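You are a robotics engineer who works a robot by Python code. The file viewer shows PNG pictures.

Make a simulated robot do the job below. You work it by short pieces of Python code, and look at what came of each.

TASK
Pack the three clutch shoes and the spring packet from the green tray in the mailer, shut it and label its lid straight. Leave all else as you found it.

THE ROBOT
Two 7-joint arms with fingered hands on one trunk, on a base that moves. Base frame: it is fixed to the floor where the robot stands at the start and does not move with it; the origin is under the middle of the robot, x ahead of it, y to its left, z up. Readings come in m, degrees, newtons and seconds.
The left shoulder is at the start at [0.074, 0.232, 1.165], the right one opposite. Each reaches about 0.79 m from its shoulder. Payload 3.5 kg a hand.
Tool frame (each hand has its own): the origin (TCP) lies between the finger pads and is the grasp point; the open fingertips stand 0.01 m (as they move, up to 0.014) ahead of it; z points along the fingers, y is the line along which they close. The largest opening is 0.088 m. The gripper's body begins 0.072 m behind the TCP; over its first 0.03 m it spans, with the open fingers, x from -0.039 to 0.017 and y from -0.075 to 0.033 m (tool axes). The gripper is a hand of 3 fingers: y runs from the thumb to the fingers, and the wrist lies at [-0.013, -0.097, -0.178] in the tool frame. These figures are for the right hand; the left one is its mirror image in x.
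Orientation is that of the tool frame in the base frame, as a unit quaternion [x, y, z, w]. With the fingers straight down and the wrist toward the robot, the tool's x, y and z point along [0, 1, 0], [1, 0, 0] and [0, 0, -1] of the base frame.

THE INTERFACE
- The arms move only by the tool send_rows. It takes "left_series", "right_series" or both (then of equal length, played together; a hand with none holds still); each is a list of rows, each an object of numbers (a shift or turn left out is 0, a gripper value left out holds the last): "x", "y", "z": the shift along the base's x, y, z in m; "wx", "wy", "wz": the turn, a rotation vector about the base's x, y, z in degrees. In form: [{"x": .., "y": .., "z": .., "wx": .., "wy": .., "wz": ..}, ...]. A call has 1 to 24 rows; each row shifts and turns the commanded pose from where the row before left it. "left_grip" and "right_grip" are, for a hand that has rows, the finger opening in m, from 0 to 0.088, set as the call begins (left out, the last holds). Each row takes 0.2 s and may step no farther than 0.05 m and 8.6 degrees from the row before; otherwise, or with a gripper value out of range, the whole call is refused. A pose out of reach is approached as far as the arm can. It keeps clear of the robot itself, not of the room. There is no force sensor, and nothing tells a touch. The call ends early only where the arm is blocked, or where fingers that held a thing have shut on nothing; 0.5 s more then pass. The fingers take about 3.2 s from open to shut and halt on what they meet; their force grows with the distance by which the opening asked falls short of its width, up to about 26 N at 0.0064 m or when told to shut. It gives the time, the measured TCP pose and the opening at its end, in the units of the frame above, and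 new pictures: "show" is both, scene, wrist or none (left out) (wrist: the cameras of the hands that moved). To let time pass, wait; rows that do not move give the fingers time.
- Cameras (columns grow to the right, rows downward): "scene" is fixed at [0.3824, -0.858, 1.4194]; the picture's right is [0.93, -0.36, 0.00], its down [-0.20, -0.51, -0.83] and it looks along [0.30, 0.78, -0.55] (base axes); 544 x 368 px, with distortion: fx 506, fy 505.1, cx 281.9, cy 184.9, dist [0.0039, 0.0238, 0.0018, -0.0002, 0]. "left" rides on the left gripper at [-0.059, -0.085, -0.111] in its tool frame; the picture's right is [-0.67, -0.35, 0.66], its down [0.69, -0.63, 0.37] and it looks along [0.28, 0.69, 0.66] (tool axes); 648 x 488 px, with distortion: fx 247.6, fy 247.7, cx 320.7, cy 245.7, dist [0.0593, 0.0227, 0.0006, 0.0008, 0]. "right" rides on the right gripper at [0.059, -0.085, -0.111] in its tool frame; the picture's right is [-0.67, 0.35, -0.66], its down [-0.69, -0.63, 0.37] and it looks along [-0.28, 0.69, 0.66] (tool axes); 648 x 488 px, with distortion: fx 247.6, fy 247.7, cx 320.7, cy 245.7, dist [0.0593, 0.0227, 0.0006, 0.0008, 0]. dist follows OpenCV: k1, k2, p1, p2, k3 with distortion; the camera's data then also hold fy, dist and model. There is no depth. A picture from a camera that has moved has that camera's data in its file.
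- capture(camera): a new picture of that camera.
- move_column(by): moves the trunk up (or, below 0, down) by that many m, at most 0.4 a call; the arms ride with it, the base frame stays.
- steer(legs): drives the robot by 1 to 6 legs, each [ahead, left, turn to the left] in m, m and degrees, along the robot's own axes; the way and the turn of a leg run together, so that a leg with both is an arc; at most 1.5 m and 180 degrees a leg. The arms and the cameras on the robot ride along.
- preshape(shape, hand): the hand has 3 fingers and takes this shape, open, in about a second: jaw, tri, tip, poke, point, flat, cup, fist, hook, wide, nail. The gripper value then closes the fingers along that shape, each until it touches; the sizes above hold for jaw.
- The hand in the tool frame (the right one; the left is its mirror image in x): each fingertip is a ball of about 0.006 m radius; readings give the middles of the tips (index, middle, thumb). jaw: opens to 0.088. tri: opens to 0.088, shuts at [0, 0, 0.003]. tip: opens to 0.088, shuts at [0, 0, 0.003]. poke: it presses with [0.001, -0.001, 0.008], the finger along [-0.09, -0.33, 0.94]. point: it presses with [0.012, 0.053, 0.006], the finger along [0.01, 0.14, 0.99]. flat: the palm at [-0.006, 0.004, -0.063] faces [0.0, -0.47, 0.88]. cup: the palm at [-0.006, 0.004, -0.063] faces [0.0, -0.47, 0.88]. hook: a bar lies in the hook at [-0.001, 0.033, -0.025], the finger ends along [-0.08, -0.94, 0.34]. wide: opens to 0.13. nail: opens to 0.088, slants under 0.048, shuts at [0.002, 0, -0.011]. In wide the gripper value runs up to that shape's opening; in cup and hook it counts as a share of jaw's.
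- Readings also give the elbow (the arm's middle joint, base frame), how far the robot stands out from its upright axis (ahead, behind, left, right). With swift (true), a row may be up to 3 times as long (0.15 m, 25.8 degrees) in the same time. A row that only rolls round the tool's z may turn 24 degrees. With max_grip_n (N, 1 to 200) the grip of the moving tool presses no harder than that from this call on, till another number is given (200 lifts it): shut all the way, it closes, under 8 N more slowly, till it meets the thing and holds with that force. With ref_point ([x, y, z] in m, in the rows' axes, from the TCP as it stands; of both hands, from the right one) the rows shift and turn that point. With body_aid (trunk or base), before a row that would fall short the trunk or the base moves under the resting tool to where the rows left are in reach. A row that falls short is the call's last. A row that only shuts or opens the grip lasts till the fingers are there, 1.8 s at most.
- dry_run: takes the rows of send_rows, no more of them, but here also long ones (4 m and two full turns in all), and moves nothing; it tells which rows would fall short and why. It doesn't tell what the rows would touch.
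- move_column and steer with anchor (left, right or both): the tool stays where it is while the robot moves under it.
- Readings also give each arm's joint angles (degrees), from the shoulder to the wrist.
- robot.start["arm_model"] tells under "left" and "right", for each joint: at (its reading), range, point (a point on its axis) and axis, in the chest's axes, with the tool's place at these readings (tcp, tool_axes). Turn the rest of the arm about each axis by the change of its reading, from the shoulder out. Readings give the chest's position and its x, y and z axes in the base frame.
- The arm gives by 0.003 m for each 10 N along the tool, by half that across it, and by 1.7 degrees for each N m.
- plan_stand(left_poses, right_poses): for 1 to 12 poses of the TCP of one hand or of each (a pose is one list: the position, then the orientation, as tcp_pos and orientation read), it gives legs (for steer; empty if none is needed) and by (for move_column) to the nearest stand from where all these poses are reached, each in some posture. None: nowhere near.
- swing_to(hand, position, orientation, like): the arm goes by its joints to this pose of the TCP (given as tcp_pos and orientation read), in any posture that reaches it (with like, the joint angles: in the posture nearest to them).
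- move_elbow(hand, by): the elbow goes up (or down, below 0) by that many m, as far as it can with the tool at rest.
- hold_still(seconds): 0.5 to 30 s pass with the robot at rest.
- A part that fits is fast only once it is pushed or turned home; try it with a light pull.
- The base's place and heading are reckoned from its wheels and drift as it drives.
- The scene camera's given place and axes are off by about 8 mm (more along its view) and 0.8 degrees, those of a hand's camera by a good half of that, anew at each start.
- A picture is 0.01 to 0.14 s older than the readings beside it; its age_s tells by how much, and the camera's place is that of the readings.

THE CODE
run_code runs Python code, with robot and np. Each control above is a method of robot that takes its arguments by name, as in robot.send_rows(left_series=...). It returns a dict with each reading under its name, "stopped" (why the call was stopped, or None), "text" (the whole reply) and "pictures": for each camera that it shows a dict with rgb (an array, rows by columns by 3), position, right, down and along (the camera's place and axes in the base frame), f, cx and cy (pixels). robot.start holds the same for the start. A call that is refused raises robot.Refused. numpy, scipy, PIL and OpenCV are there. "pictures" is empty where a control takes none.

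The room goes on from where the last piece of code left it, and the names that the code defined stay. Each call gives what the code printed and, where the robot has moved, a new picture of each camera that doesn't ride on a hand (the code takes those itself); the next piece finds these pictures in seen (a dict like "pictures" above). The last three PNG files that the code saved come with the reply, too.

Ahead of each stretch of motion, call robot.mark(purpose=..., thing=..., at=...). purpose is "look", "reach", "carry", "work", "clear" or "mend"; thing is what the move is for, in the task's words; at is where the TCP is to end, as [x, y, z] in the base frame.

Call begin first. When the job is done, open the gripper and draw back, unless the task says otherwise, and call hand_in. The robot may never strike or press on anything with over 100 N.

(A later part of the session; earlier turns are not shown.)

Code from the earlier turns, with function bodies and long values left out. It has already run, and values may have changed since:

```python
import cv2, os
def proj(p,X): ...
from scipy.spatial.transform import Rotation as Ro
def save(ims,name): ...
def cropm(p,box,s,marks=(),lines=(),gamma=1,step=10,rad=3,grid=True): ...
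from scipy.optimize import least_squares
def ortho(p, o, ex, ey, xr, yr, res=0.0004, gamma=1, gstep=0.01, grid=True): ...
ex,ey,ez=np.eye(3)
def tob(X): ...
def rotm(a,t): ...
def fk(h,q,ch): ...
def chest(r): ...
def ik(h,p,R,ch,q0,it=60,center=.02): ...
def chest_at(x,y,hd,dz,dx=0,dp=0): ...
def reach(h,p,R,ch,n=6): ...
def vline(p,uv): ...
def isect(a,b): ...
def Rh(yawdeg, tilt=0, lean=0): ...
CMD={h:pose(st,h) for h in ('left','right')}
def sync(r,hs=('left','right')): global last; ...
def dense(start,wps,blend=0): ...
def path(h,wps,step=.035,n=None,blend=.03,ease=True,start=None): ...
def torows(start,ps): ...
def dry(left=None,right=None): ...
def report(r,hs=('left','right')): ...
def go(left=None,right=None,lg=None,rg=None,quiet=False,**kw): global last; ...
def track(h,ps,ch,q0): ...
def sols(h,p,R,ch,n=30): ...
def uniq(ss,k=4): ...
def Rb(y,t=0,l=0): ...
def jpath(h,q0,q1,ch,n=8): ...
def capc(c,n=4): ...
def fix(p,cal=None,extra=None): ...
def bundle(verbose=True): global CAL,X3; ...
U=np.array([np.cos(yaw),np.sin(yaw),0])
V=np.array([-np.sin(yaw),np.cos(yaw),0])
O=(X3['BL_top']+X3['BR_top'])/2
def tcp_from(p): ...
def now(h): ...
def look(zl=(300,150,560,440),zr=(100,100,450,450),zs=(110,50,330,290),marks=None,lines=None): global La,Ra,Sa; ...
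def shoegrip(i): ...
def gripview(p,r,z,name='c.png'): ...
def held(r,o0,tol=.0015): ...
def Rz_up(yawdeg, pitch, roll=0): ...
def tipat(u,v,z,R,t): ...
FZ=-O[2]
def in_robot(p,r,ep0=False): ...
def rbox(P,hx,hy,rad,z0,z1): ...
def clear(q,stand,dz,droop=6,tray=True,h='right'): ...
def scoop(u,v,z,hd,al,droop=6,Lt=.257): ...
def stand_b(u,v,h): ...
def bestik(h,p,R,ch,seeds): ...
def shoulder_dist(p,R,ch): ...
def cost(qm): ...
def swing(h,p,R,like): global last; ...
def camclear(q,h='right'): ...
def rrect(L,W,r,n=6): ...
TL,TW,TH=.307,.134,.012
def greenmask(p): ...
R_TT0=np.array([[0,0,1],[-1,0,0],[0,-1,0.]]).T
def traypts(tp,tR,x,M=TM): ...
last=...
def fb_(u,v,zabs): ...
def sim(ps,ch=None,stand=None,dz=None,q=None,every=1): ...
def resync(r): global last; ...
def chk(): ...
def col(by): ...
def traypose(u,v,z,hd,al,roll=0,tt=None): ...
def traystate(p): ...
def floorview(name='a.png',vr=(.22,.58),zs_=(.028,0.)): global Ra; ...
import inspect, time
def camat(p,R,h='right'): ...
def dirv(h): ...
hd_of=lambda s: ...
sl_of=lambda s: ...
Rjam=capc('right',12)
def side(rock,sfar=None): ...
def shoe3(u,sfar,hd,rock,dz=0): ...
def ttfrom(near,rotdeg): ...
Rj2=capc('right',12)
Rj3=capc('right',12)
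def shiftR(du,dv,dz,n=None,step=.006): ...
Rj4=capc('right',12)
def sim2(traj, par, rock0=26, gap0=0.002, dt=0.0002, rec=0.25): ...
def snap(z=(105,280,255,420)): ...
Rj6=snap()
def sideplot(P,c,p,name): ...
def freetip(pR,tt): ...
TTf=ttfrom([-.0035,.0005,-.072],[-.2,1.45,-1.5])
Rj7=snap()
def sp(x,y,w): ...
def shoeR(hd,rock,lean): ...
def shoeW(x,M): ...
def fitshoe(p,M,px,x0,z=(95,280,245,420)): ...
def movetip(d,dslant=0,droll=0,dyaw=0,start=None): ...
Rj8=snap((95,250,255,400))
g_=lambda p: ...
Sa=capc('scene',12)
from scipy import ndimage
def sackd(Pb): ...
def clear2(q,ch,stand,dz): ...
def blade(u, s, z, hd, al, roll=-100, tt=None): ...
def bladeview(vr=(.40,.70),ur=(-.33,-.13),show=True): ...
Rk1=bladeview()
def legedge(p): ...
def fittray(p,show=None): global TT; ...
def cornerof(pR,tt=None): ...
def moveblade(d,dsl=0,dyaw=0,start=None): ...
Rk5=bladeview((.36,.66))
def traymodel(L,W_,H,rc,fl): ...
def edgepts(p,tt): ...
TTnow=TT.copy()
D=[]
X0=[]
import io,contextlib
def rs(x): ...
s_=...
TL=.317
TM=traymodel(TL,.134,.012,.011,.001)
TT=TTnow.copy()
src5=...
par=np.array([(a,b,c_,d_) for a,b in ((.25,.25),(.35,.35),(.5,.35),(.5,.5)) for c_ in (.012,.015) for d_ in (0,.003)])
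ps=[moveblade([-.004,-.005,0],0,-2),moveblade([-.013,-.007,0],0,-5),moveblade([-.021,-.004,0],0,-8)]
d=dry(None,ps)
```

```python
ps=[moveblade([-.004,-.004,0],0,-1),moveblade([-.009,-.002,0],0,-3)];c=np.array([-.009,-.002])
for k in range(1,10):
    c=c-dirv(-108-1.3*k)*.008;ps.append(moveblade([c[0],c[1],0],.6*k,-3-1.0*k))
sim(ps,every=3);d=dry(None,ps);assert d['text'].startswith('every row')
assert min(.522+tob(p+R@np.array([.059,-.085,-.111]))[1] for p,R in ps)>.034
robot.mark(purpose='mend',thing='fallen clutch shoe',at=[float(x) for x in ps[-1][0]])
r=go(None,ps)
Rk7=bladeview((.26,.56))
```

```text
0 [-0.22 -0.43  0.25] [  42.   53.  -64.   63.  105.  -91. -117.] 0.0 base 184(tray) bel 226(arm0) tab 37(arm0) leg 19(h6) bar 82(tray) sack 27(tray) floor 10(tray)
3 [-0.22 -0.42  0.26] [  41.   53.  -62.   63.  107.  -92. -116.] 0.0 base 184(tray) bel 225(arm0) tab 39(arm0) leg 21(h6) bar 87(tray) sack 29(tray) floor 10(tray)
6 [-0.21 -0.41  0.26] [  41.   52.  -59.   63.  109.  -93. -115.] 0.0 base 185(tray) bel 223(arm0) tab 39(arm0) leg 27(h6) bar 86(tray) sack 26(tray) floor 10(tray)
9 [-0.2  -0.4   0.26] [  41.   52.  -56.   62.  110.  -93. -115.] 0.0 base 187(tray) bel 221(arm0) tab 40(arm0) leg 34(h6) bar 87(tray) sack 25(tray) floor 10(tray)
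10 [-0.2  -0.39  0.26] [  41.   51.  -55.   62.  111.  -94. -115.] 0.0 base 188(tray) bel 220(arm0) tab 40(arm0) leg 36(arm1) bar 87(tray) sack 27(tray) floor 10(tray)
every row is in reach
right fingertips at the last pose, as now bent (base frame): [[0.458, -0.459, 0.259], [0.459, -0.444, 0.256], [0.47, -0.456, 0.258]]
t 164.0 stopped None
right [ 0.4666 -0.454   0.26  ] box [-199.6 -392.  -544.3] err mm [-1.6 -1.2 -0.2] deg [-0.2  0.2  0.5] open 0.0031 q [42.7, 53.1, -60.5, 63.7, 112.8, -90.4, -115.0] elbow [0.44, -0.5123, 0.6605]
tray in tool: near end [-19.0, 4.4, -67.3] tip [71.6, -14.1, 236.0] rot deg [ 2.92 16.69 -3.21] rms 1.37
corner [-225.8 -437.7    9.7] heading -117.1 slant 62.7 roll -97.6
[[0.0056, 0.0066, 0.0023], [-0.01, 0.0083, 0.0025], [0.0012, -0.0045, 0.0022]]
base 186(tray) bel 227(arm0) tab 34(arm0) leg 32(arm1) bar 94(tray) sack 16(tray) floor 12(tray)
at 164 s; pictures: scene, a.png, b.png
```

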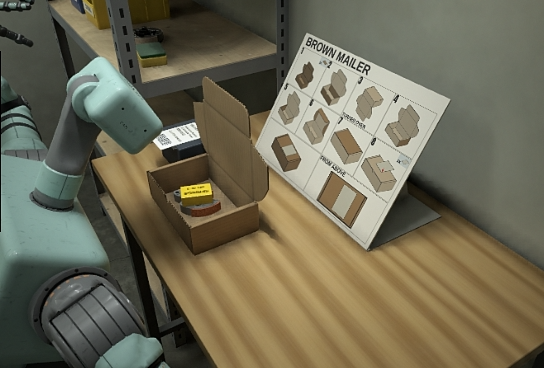

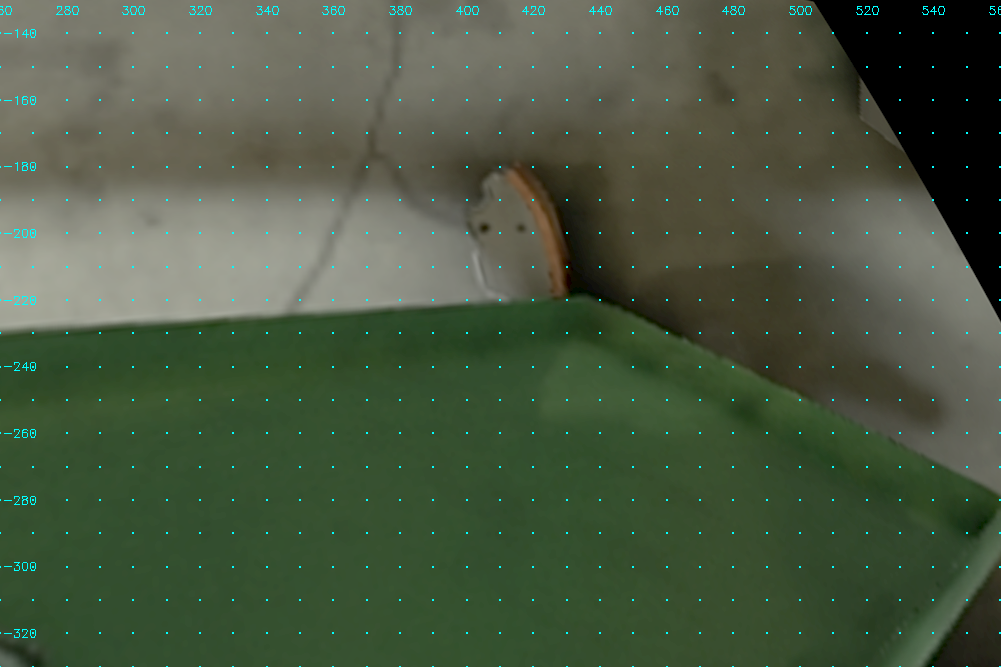

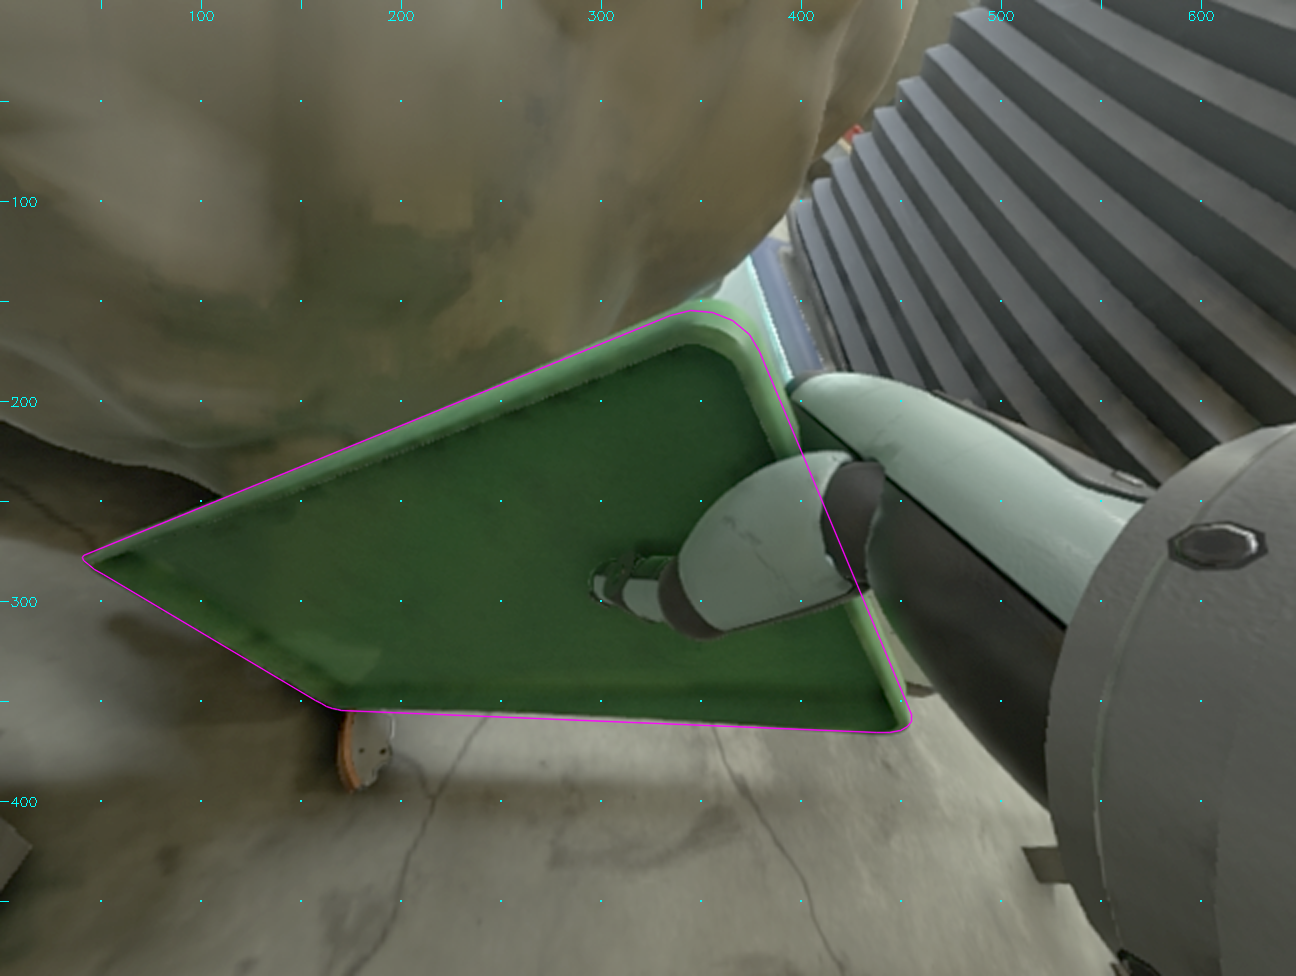

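```python
ps=[moveblade([-.003,-.003,0]),moveblade([-.007,.0,0])];c=np.array([-.007,.0])
for k in range(1,10):
    c=c-dirv(-118-.9*k)*.009;ps.append(moveblade([c[0],c[1],0],.4*k,-.5*k))
sim(ps,every=5);d=dry(None,ps);assert d['text'].startswith('every row')
robot.mark(purpose='mend',thing='fallen clutch shoe',at=[float(x) for x in ps[-1][0]])
r=go(None,ps)
Rk8=bladeview((.22,.52),(-.29,-.09),show=False)
```

```text
0 [-0.2  -0.39  0.26] [  42.   53.  -60.   62.  113.  -91. -116.] 0.0 base 189(tray) bel 225(arm0) tab 35(arm0) leg 31(arm1) bar 93(tray) sack 16(tray) floor 10(tray)
5 [-0.19 -0.37  0.26] [  42.   51.  -57.   64.  113.  -92. -113.] 0.0 base 182(tray) bel 219(arm0) tab 37(arm0) leg 41(arm1) bar 98(tray) sack 30(tray) floor 10(tray)
10 [-0.17 -0.34  0.26] [  44.   48.  -53.   63.  113.  -94. -110.] 0.0 base 178(h3) bel 211(arm0) tab 35(arm0) leg 54(arm1) bar 100(tray) sack 54(tray) floor 10(tray)
every row is in reach
right fingertips at the last pose, as now bent (base frame): [[0.478, -0.4, 0.262], [0.481, -0.386, 0.26], [0.491, -0.399, 0.261]]
t 166.6 stopped None
right [ 0.4881 -0.3964  0.2625] box [-167.1 -339.9 -541.8] err mm [-0.7 -1.4 -0.6] deg [-0.4  0.1  0.1] open 0.0029 q [45.5, 50.0, -58.8, 64.2, 115.4, -90.3, -110.6] elbow [0.4462, -0.4955, 0.6539]
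tray in tool: near end [-2.4, -5.2, -71.9] tip [71.7, -10.7, 236.3] rot deg [ 0.85 13.52 -1.28] rms 2.72
corner [-189.4 -367.7   12.8] heading -129.0 slant 68.9 roll -102.4
[[0.0056, 0.0066, 0.0023], [-0.01, 0.0083, 0.0025], [0.0012, -0.0045, 0.0022]]
base 177(h3) bel 219(arm0) tab 29(arm0) leg 50(arm1) bar 102(tray) sack 46(tray) floor 16(tray)
at 167 s; pictures: scene, a.png
```

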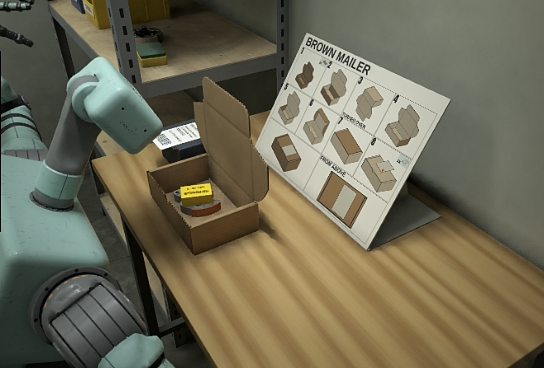

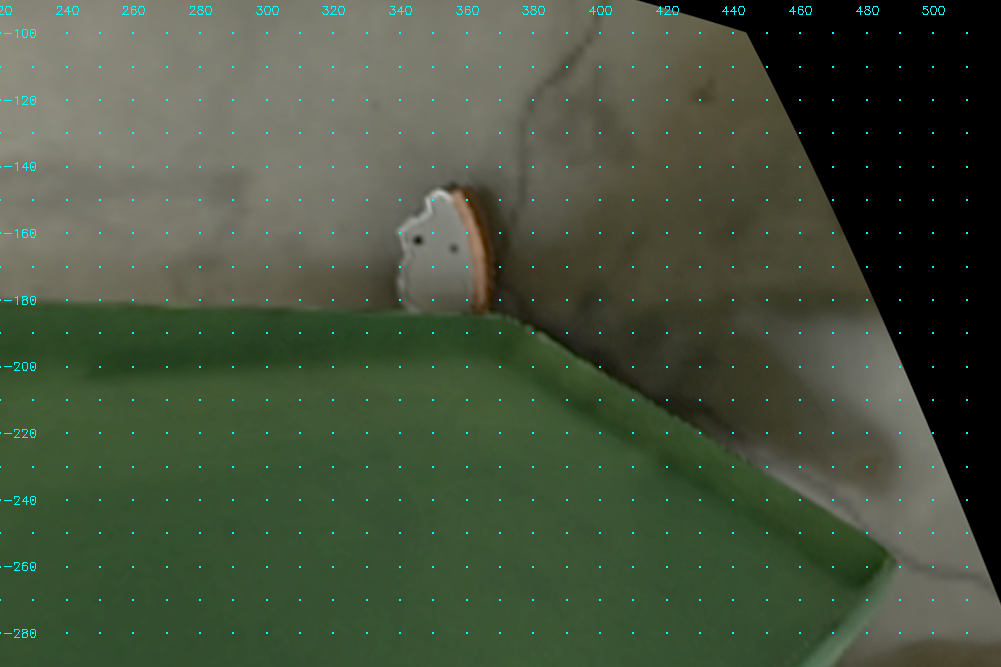

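```python
TT=ttfrom([-.019,.0044,-.0673],[2.92,16.69,-3.21])
ps=[];c=np.zeros(2)
for k in range(1,8):
    c=c-dirv(-127)*.008;ps.append(moveblade([c[0],c[1],0],0,0))
sim(ps,every=6);d=dry(None,ps);assert d['text'].startswith('every row')
robot.mark(purpose='mend',thing='fallen clutch shoe',at=[float(x) for x in ps[-1][0]])
r=go(None,ps)
Rk9=bladeview((.18,.48),(-.26,-.06))
```

```text
0 [-0.16 -0.33  0.26] [  46.   48.  -58.   62.  116.  -91. -111.] 0.0 base 176(h3) bel 214(arm0) tab 28(arm0) leg 57(arm1) bar 101(tray) sack 61(tray) floor 10(tray)
6 [-0.13 -0.29  0.26] [  50.   42.  -56.   58.  114.  -95. -106.] 0.0 base 172(h3) bel 198(arm0) tab 22(arm0) leg 87(arm1) bar 115(tray) sack 96(tray) floor 10(tray)
every row is in reach
right fingertips at the last pose, as now bent (base frame): [[0.502, -0.35, 0.262], [0.505, -0.336, 0.26], [0.515, -0.349, 0.261]]
t 168.5 stopped None
right [ 0.5107 -0.3479  0.263 ] box [-135.3 -296.8 -541.3] err mm [-2.3 -3.4 -0.1] deg [-0.4  0.1  0.1] open 0.0027 q [51.0, 44.1, -59.8, 60.0, 115.9, -93.1, -106.1] elbow [0.4661, -0.463, 0.6423]
tray in tool: near end [8.1, -11.0, -77.0] tip [80.3, -10.8, 231.7] rot deg [-1.000e-02  1.315e+01  2.700e-01] rms 2.4
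corner [-157.7 -330.3   20.6] heading -132.0 slant 69.1 roll -103.7
[[0.0056, 0.0066, 0.0023], [-0.0091, 0.0075, 0.0014], [0.0012, -0.0045, 0.0022]]
base 170(h3) bel 205(arm0) tab 18(arm0) leg 81(arm1) bar 109(tray) sack 81(tray) floor 22(tray)
at 168 s; pictures: scene, a.png, b.png
```

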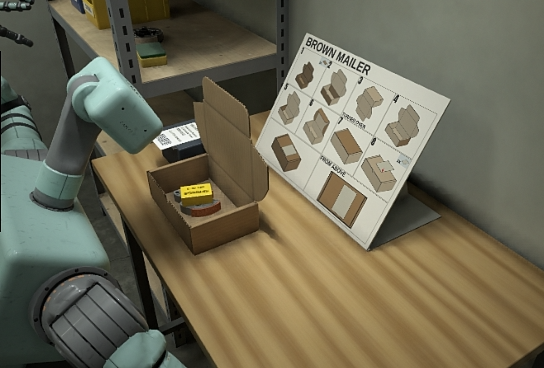

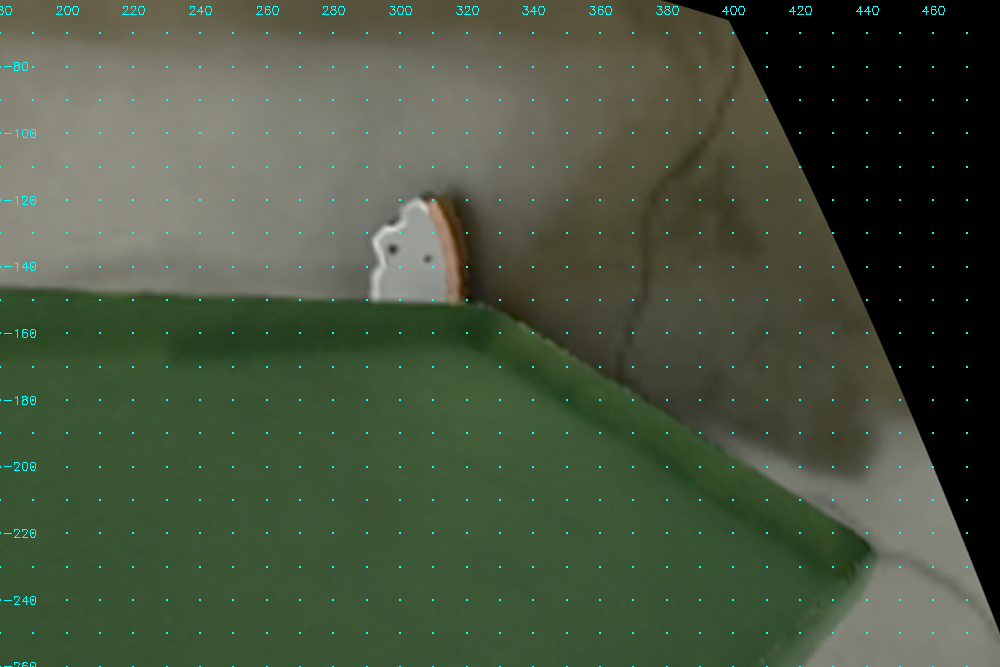

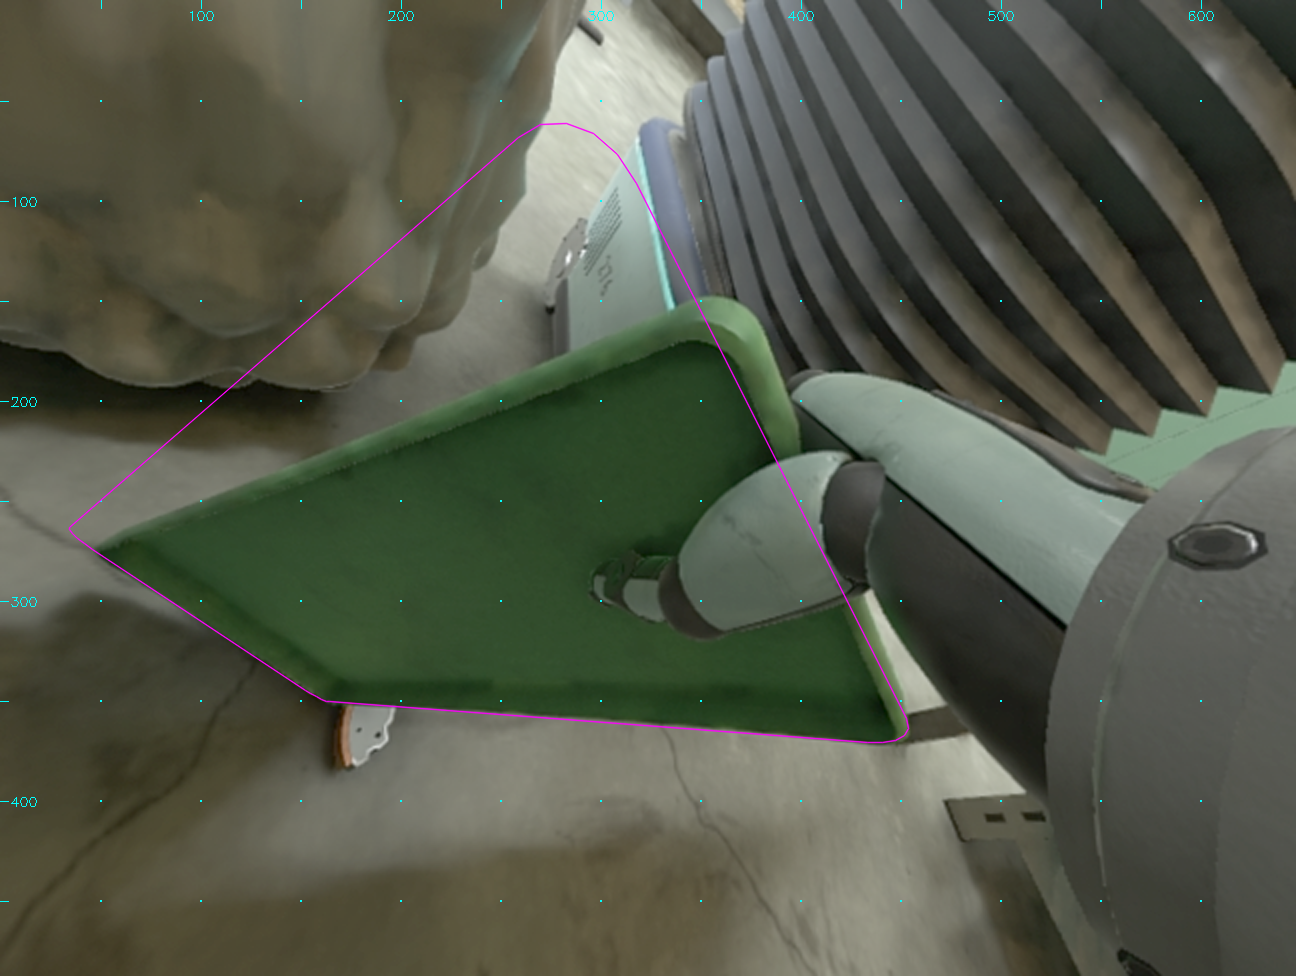

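```python
def greenmask(p):
    a=p['rgb'].astype(float);g=np.minimum(a[...,1]-a[...,0],1.3*(a[...,1]-a[...,2]))/(a.sum(2)+15)
    m=(cv2.resize(g,None,fx=2,fy=2,interpolation=cv2.INTER_LINEAR)>.085).astype(np.uint8)
    m=cv2.morphologyEx(m,cv2.MORPH_OPEN,np.ones((5,5)))
    n,l,s_,_=cv2.connectedComponentsWithStats(m);return (l==1+np.argmax(s_[1:,4])).astype(np.uint8)
TT=ttfrom([-.019,.0044,-.0673],[2.92,16.69,-3.21]);fittray(Rk9)
ps=path('right',[moveblade([-.008,-.012,.025],-2),blade(-.16,.345,.085,-108,38,-92)],step=.025)
sim(ps,every=2);d=dry(None,ps);assert d['text'].startswith('every row')
robot.mark(purpose='mend',thing='green tray',at=[float(x) for x in ps[-1][0]])
r=go(None,ps)
Rk10=bladeview((.18,.48),(-.26,-.06))
```

```text
tray in tool: near end [-20.0, 3.9, -67.1] tip [71.8, -10.8, 236.0] rot deg [ 2.46 16.86 -1.48] rms 0.76
0 [-0.13 -0.3   0.28] [  51.   46.  -60.   63.  117.  -95. -103.] 0.0 base 176(h3) bel 210(arm0) tab 16(arm0) leg 75(arm1) bar 112(tray) sack 85(tray) floor 24(tray)
2 [-0.13 -0.27  0.29] [  56.   42.  -64.   64.  115. -100.  -90.] 0.0 base 168(h3) bel 203(h2) tab 7(arm0) leg 84(tray) bar 102(tray) sack 85(tray) floor 43(tray)
4 [-0.12 -0.24  0.29] [  61.   34.  -70.   57.  115. -107.  -80.] 0.0 base 157(h3) bel 185(arm0) tab -1(arm0) leg 85(tray) bar 97(tray) sack 94(tray) floor 59(tray)
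6 [-0.12 -0.21  0.29] [  67.   22.  -74.   44.  117. -115.  -73.] 0.0 base 150(h3) bel 158(arm0) tab -5(arm0) leg 93(tray) bar 100(tray) sack 104(tray) floor 80(tray)
7 [-0.12 -0.2   0.29] [  67.   18.  -74.   39.  117. -117.  -73.] 0.0 base 149(h3) bel 150(arm0) tab -6(arm0) leg 96(tray) bar 102(tray) sack 108(tray) floor 85(tray)
every row is in reach
right fingertips at the last pose, as now bent (base frame): [[0.5, -0.255, 0.291], [0.501, -0.242, 0.283], [0.512, -0.252, 0.288]]
t 170.0 stopped stopped in row 6 (right hand): the arm was blocked; the commanded pose is now the measured one
right [ 0.5085 -0.3045  0.2872] box [-128.8 -253.9 -517.1] err mm [ -2.  -57.2  -2.5] deg [14.4 -1.8 -5.8] open 0.0032 q [60.0, 39.2, -70.5, 63.5, 116.0, -101.6, -83.7] elbow [0.4959, -0.4189, 0.6427]
clock: 170.0
left_tcp_pos: [0.2766, 0.2072, 1.136]
left_orientation: [0.743, 0.354, 0.446, 0.352]
left_opening: 0.0878
left_shape: jaw
left_fingertips: [[-0.0049, 0.0496, 0.0022], [0.0094, 0.0502, 0.0034], [-0.0005, -0.0498, 0.0005]]
left_joint angles: [18.0, 89.6, 121.3, 123.4, 147.7, -88.5, 37.0]
left_elbow: [0.1528, 0.4323, 0.8783]
right_tcp_pos: [0.5085, -0.3045, 0.2872]
right_orientation: [-0.615, 0.768, -0.09, -0.158]
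right_opening: 0.0032
right_shape: jaw
right_fingertips: [[0.0056, 0.0066, 0.0023], [-0.0099, 0.0082, 0.0018], [-0.0003, -0.0051, 0.0021]]
right_joint angles: [60.0, 39.2, -70.5, 63.5, 116.0, -101.6, -83.7]
right_elbow: [0.4959, -0.4189, 0.6427]
right joints allow a turn about the tool's z of: [190.0, -170.0]
trunk travel left (down, up): [0.0, 0.454]
robot x, y, heading: [0.0874, -0.1358, 11.3]
stands out: [0.56, 0.262, 0.608, 0.427]
chest position: [0.2123, -0.109, 0.8838]
chest axes: [[0.8399, 0.1704, -0.5153], [-0.1991, 0.98, -0.0005], [0.5049, 0.103, 0.857]]
stopped in row 6 (right hand): the arm was blocked; the commanded pose is now the measured one
Traceback (most recent call last):
  File "code125", line 11, in <module>
    r=go(None,ps)
  File "code11", line 62, in go
    report(r,hs);print(r['text']);sync(r,hs);raise RuntimeError('stopped')
                                             ^^^^^^^^^^^^^^^^^^^^^^^^^^^^^
RuntimeError: stopped
at 170 s; pictures: scene
```

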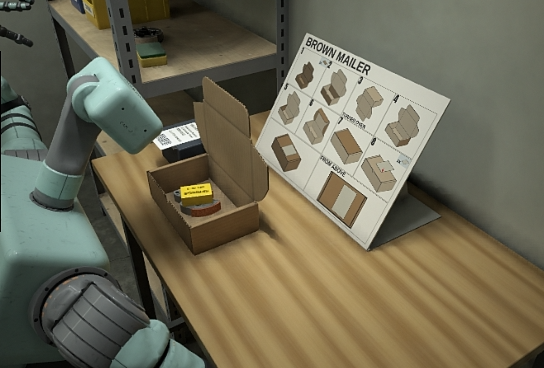

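```python
Sb=capc('scene',12)
dif=np.abs(Sb['rgb'].astype(float)-Sa['rgb'].astype(float)).mean(2)
save(np.hstack([Sb['rgb'],np.repeat(np.clip(dif*6,0,255).astype(np.uint8)[...,None],3,2)]),'c.png')
def safe(ps,lim=dict(base=15,bel=20,tab=18,leg=10,bar=10,sack=8),skip=()):
    ch=chest(last);stand=last['robot x, y, heading'];q=np.array(last['right_joint angles'],float);dz=ch[0][2]-1.146
    def parse(s): return {k:(int(v),n) for k,v,n in re.findall(r'(\w+) (-?\d+)\((\w+)\)',s)}
    c0=parse(clear2(q,ch,stand,dz));worst={}
    for p,R in ps:
        q,e=ik('right',p,R,ch,q);c=parse(clear2(q,ch,stand,dz));assert e<.002,('ik',e)
        for k,v in c.items(): worst[k]=min(worst.get(k,(999,'')),v)
    print('worst',worst,'end q',q.round(),'end tab',c['tab'])
    for k,l in lim.items():
        if (k,worst[k][1]) not in skip: assert worst[k][0]>=min(l,c0[k][0]-1),(k,worst[k])
    d=robot.dry_run(right_series=torows(CMD['right'],ps[:24]));assert d['text'].startswith('every row'),d['text']
import re
Rk10=bladeview((.18,.48),(-.26,-.06))
```

```text
tray in tool: near end [5.2, 4.0, -71.1] tip [-25.3, -11.5, 244.0] rot deg [ 2.93 -5.47 -2.6 ] rms 0.92
corner [-126.7 -250.    31.7] heading -116.1 slant 74.8 roll -94.8
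[[0.0056, 0.0066, 0.0023], [-0.0099, 0.0082, 0.0018], [-0.0003, -0.0051, 0.0021]]
base 159(h3) bel 193(h2) tab -2(arm0) leg 112(arm0) bar 162(tray) sack 137(tray) floor 35(tray)
at 170 s; pictures: c.png, a.png, b.png
```

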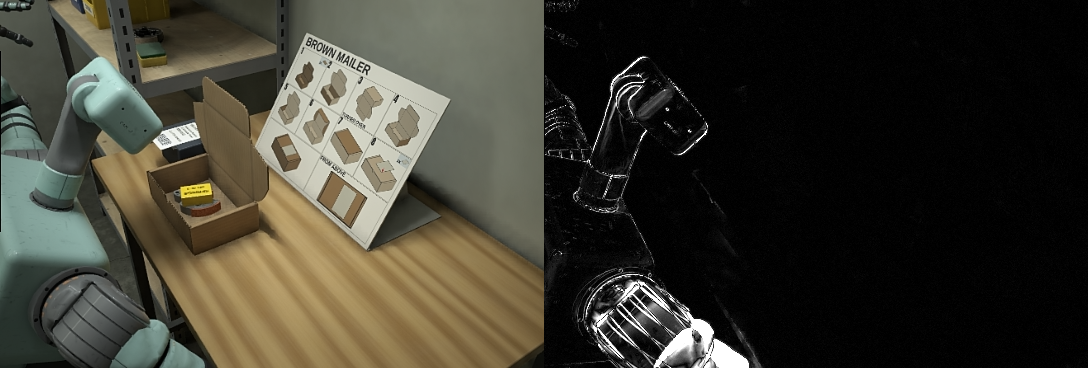

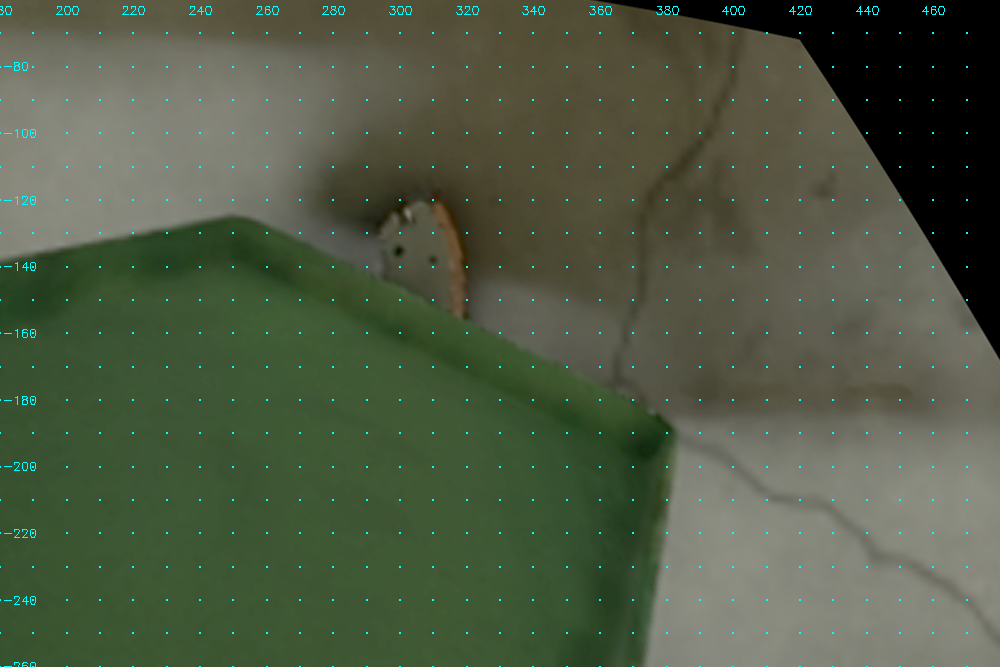

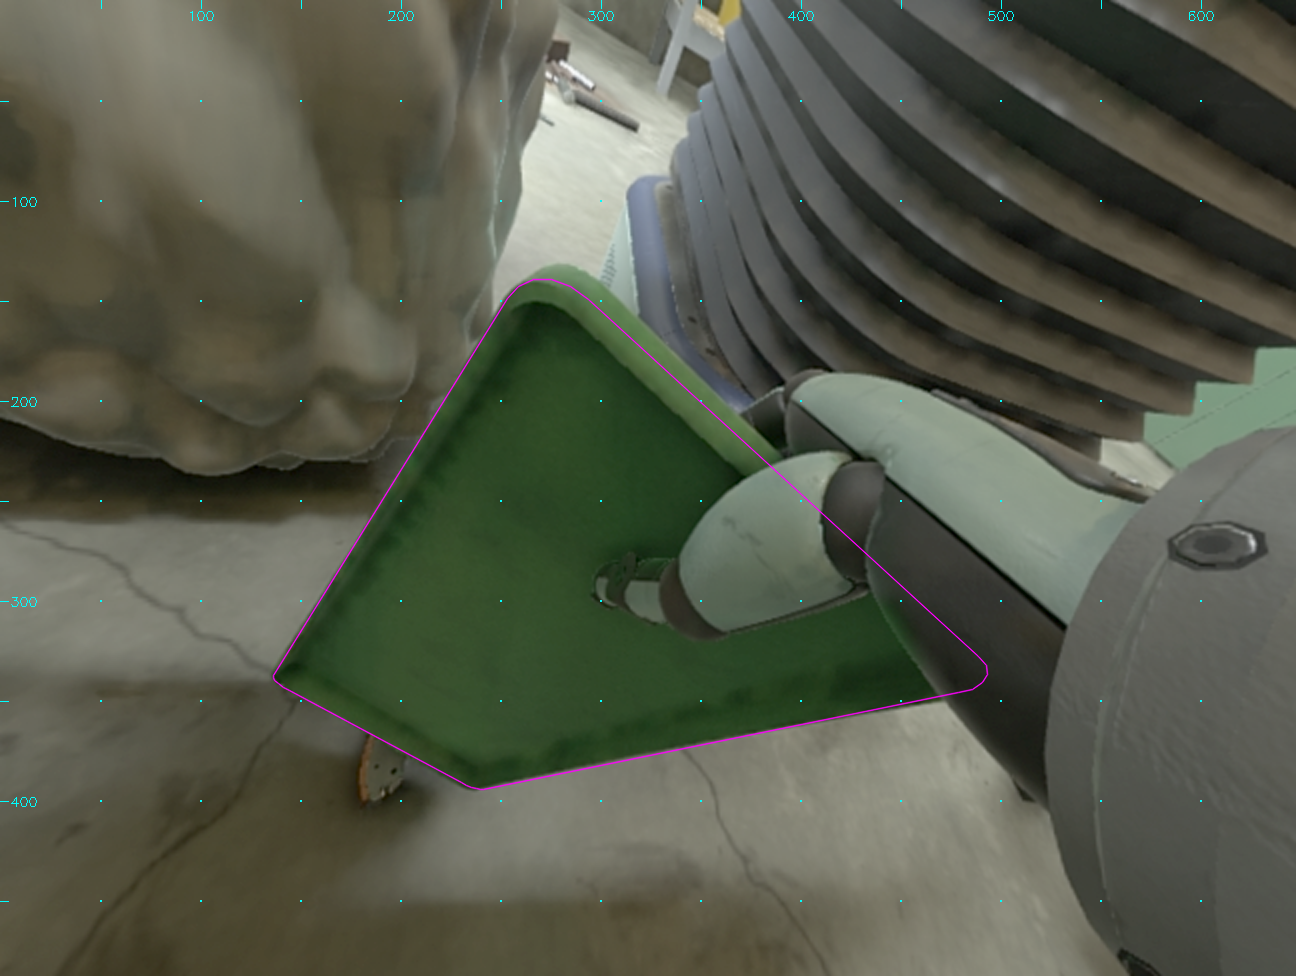

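```python
TTl=ttfrom([.005,.001,-.072],[0,-5.5,-1])
ps=path('right',[traypose(-.17,-.29,.06,-103,70,-70),traypose(-.160,-.255,.045,-95,63,-15,tt=TTl),traypose(-.158,-.245,.02,-94,60,0,tt=TTl)],step=.028,blend=.02)
sim(ps,every=2);print(len(ps))
safe(ps)
```

```text
0 [-0.13 -0.24  0.29] [  59.   39.  -70.   65.  114. -100.  -80.] 0.0 base 150(h3) bel 184(h2) tab 0(arm0) leg 114(arm0) bar 169(tray) sack 133(tray) floor 33(tray)
2 [-0.15 -0.21  0.29] [ 58.  39. -71.  72. 108. -93. -66.] 0.0 base 124(h3) bel 155(h2) tab 4(arm0) leg 112(arm0) bar 189(tray) sack 121(tray) floor 36(tray)
4 [-0.15 -0.2   0.28] [ 56.  39. -70.  76. 101. -86. -57.] 0.0 base 115(h3) bel 148(h2) tab 9(arm0) leg 109(arm0) bar 205(tray) sack 124(tray) floor 34(tray)
6 [-0.15 -0.18  0.28] [ 54.  39. -69.  79.  93. -79. -47.] 0.0 base 105(tray) bel 135(tray) tab 15(arm0) leg 108(arm0) bar 219(tray) sack 128(tray) floor 34(tray)
8 [-0.15 -0.17  0.27] [ 52.  38. -69.  81.  84. -74. -35.] 0.0 base 85(tray) bel 119(tray) tab 21(arm0) leg 110(arm0) bar 235(tray) sack 130(arm0) floor 35(tray)
10 [-0.15 -0.15  0.26] [ 50.  37. -68.  83.  73. -70. -22.] 0.0 base 69(tray) bel 108(tray) tab 27(arm0) leg 116(arm0) bar 252(tray) sack 120(arm0) floor 38(tray)
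12 [-0.15 -0.14  0.25] [ 48.  33. -67.  81.  61. -67. -10.] 0.0 base 55(tray) bel 103(tray) tab 37(arm0) leg 134(arm0) bar 268(tray) sack 110(arm0) floor 32(tray)
14 [-0.15 -0.12  0.23] [ 46.  29. -66.  77.  52. -65.  -2.] 0.0 base 52(tray) bel 97(h6) tab 43(arm0) leg 153(arm0) bar 275(tray) sack 104(arm0) floor 23(tray)
15
worst {'base': (52, 'tray'), 'bel': (97, 'h6'), 'tab': (0, 'arm0'), 'leg': (108, 'arm0'), 'bar': (169, 'tray'), 'sack': (104, 'arm0'), 'floor': (23, 'tray')} end q [ 46.  29. -66.  77.  52. -65.  -2.] end tab (43, 'arm0')
at 170 s; pictures: scene
```

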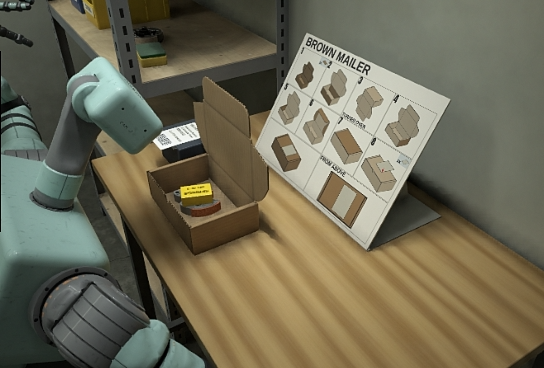

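```python
p,R=CMD['right']
ps=path('right',[(p-U*.05-V*.015+ez*.004,R),traypose(-.20,-.29,.065,-97,70,-60),traypose(-.165,-.25,.05,-92,63,-10,tt=TTl),traypose(-.158,-.245,.02,-93,60,0,tt=TTl)],step=.028,blend=.02)
sim(ps,every=2);safe(ps)
robot.mark(purpose='mend',thing='fallen clutch shoe',at=[float(x) for x in ps[-1][0]])
r=go(None,ps)
def levelview(vr=(.22,.44),ur=(-.24,-.08),z=.018,crop=(90,270,270,440)):
    p=capc('right',10);fittray(p);traystate(p);print(last['right_fingertips']);print(clear2(np.array(last['right_joint angles']),chest(last),last['robot x, y, heading'],chest(last)[0][2]-1.146))
    save(ortho(fix(p),O+ez*(FZ+z),-V,U,vr,ur,.00025,gamma=.55),'a.png')
    if crop: save(cropm(p,crop,6,(),(),gamma=.6,step=10),'b.png')
    return p
Rm1=levelview()
```

```text
0 [-0.14 -0.26  0.29] [  58.   41.  -70.   66.  115. -101.  -83.] 0.0 base 150(h3) bel 183(h2) tab 2(arm0) leg 103(arm0) bar 161(tray) sack 121(tray) floor 33(tray)
2 [-0.18 -0.26  0.29] [ 54.  45. -70.  77. 110. -96. -77.] 0.0 base 124(h3) bel 150(h2) tab 12(arm0) leg 81(arm0) bar 171(tray) sack 85(tray) floor 37(tray)
4 [-0.19 -0.22  0.29] [ 53.  44. -71.  83. 103. -89. -63.] 0.0 base 103(h3) bel 124(h2) tab 15(arm0) leg 84(arm0) bar 195(tray) sack 88(tray) floor 41(tray)
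6 [-0.19 -0.2   0.29] [ 52.  43. -70.  86.  95. -84. -52.] 0.0 base 92(h3) bel 115(h2) tab 19(arm0) leg 89(arm0) bar 211(tray) sack 97(tray) floor 42(tray)
8 [-0.18 -0.18  0.28] [ 50.  42. -69.  87.  88. -79. -43.] 0.0 base 87(tray) bel 110(tray) tab 23(arm0) leg 94(arm0) bar 225(tray) sack 108(tray) floor 41(tray)
10 [-0.17 -0.17  0.28] [ 49.  40. -68.  88.  79. -74. -32.] 0.0 base 71(tray) bel 97(tray) tab 29(arm0) leg 101(arm0) bar 239(tray) sack 112(arm0) floor 43(tray)
12 [-0.17 -0.15  0.27] [ 47.  38. -66.  88.  70. -72. -21.] 0.0 base 58(tray) bel 92(tray) tab 35(arm0) leg 112(arm0) bar 255(tray) sack 104(arm0) floor 45(tray)
14 [-0.16 -0.14  0.26] [ 46.  34. -65.  85.  59. -70. -10.] 0.0 base 49(tray) bel 94(tray) tab 42(arm0) leg 132(arm0) bar 267(tray) sack 98(arm0) floor 39(tray)
16 [-0.15 -0.12  0.23] [ 45.  28. -64.  78.  51. -66.  -4.] 0.0 base 50(tray) bel 95(h6) tab 47(arm0) leg 157(arm0) bar 276(tray) sack 98(arm0) floor 23(tray)
worst {'base': (49, 'tray'), 'bel': (92, 'tray'), 'tab': (2, 'arm0'), 'leg': (81, 'arm0'), 'bar': (161, 'tray'), 'sack': (85, 'tray'), 'floor': (23, 'tray')} end q [ 45.  28. -64.  78.  51. -66.  -4.] end tab (47, 'arm0')
t 173.7 stopped None
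right [ 0.4575 -0.1824  0.2315] box [-154.5 -124.1 -572.8] err mm [-1.   0.3  0.7] deg [-0.   0.3  0.2] open 0.0037 q [46.1, 29.2, -66.5, 78.6, 52.1, -66.0, -2.6] elbow [0.423, -0.4075, 0.5933]
tray in tool: near end [9.3, 1.0, -72.5] tip [-38.6, -2.3, 240.8] rot deg [ 0.85 -8.67 -3.27] rms 0.84
tip [-145.3 -247.4   23.7] corner z [25.1 22.3] heading -89.2 slant 59.1
[[0.0057, 0.0074, 0.0025], [-0.0094, 0.0091, 0.0022], [-0.0006, -0.0042, 0.0023]]
base 48(tray) bel 94(h6) tab 43(arm0) leg 152(arm0) bar 285(tray) sack 104(arm0) floor 23(tray)
at 174 s; pictures: scene, a.png, b.png
```

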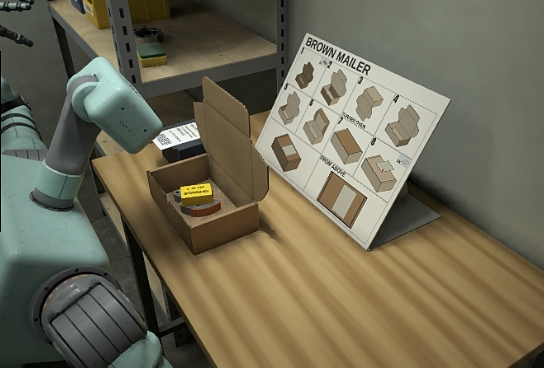

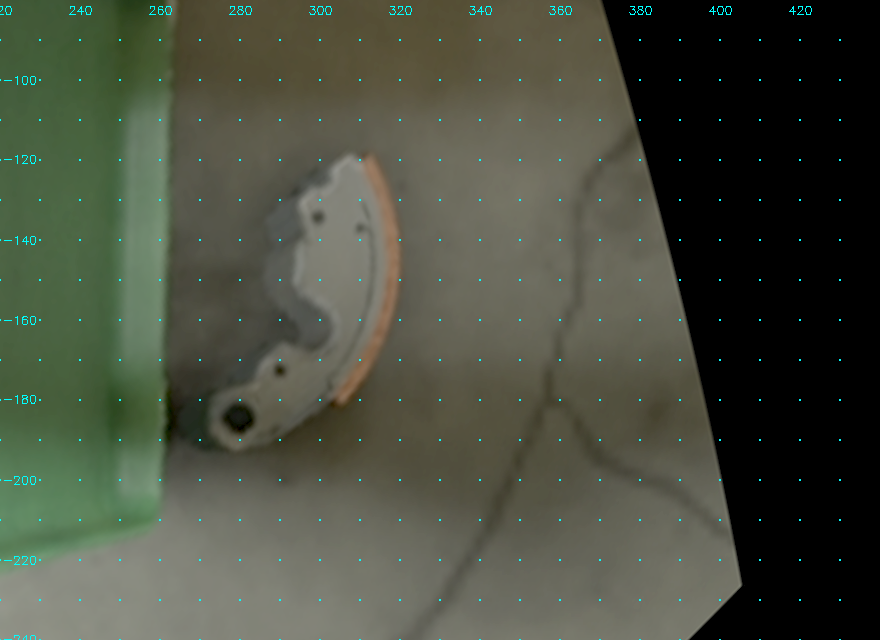

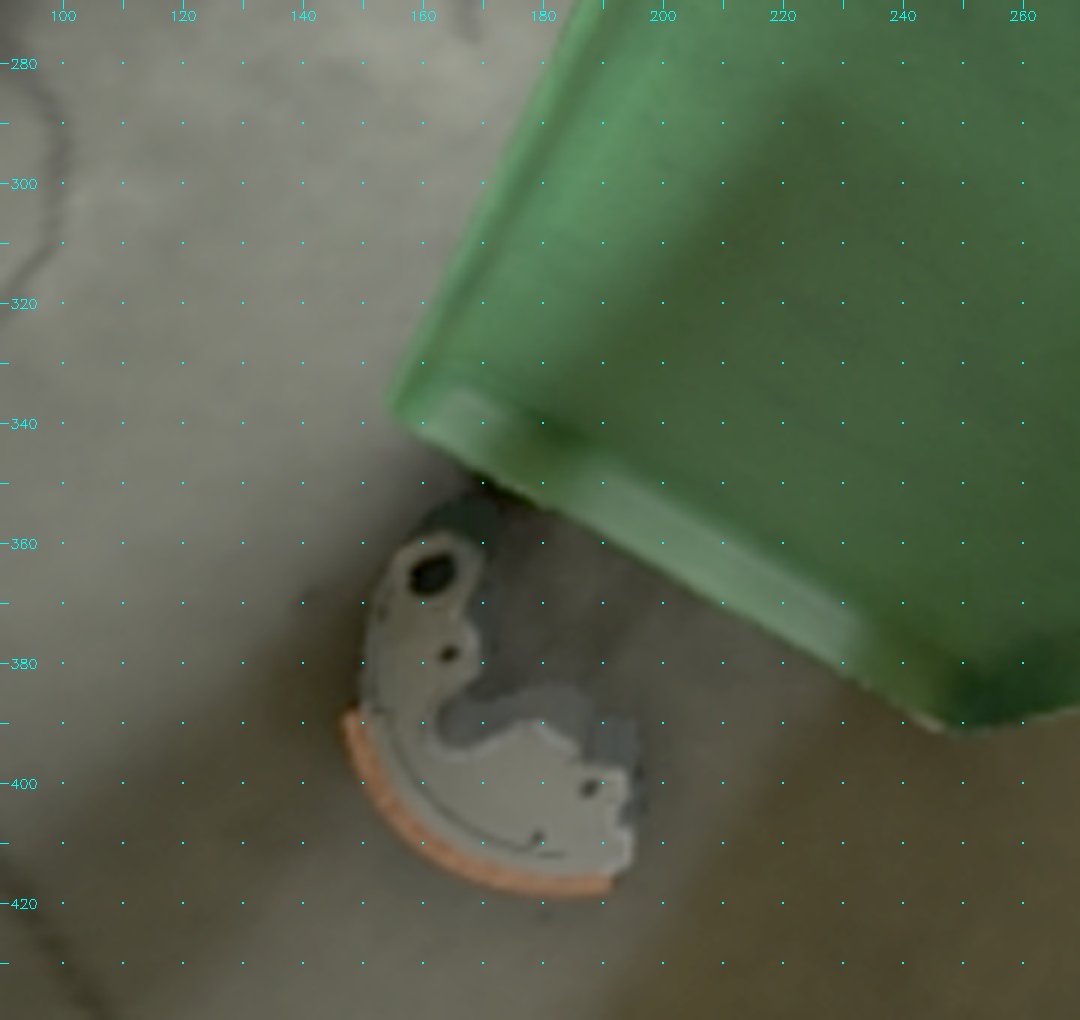

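```python
ps=path('right',[traypose(-.157,-.254,.008,-90,60),traypose(-.157,-.296,.008,-90,60)],step=.011,blend=.006,ease=False)
ps+=[traypose(-.157,-.296-.0045*k,.008+.0032*k,-90,60) for k in range(1,7)]
safe(ps)
robot.mark(purpose='mend',thing='fallen clutch shoe',at=[float(x) for x in ps[-1][0]])
TTm=TT.copy()
r=go(None,ps)
Rm2=levelview()
```

```text
worst {'base': (45, 'tray'), 'bel': (94, 'tray'), 'tab': (44, 'arm0'), 'leg': (108, 'arm0'), 'bar': (217, 'tray'), 'sack': (80, 'arm0'), 'floor': (6, 'tray')} end q [ 42.  40. -63.  83.  57. -61. -12.] end tab (48, 'arm0')
t 176.6 stopped None
right [ 0.4681 -0.2597  0.2377] box [-159.5 -201.9 -566.6] err mm [-0.8  0.1  0.9] deg [-0.3 -0.1 -0. ] open 0.0037 q [42.7, 40.9, -65.0, 84.7, 56.8, -61.2, -9.2] elbow [0.4236, -0.4649, 0.6191]
tray in tool: near end [8.6, 0.7, -72.9] tip [-34.9, -1.6, 241.1] rot deg [ 0.64 -7.86 -3.28] rms 0.88
tip [-160.  -323.4   28.9] corner z [28.  29.7] heading -90.5 slant 59.8
[[0.0057, 0.0074, 0.0025], [-0.0085, 0.0086, 0.0026], [-0.0006, -0.0042, 0.0023]]
base 66(tray) bel 104(tray) tab 45(arm0) leg 103(arm0) bar 214(tray) sack 84(arm0) floor 29(tray)
at 177 s; pictures: scene, a.png, b.png
```

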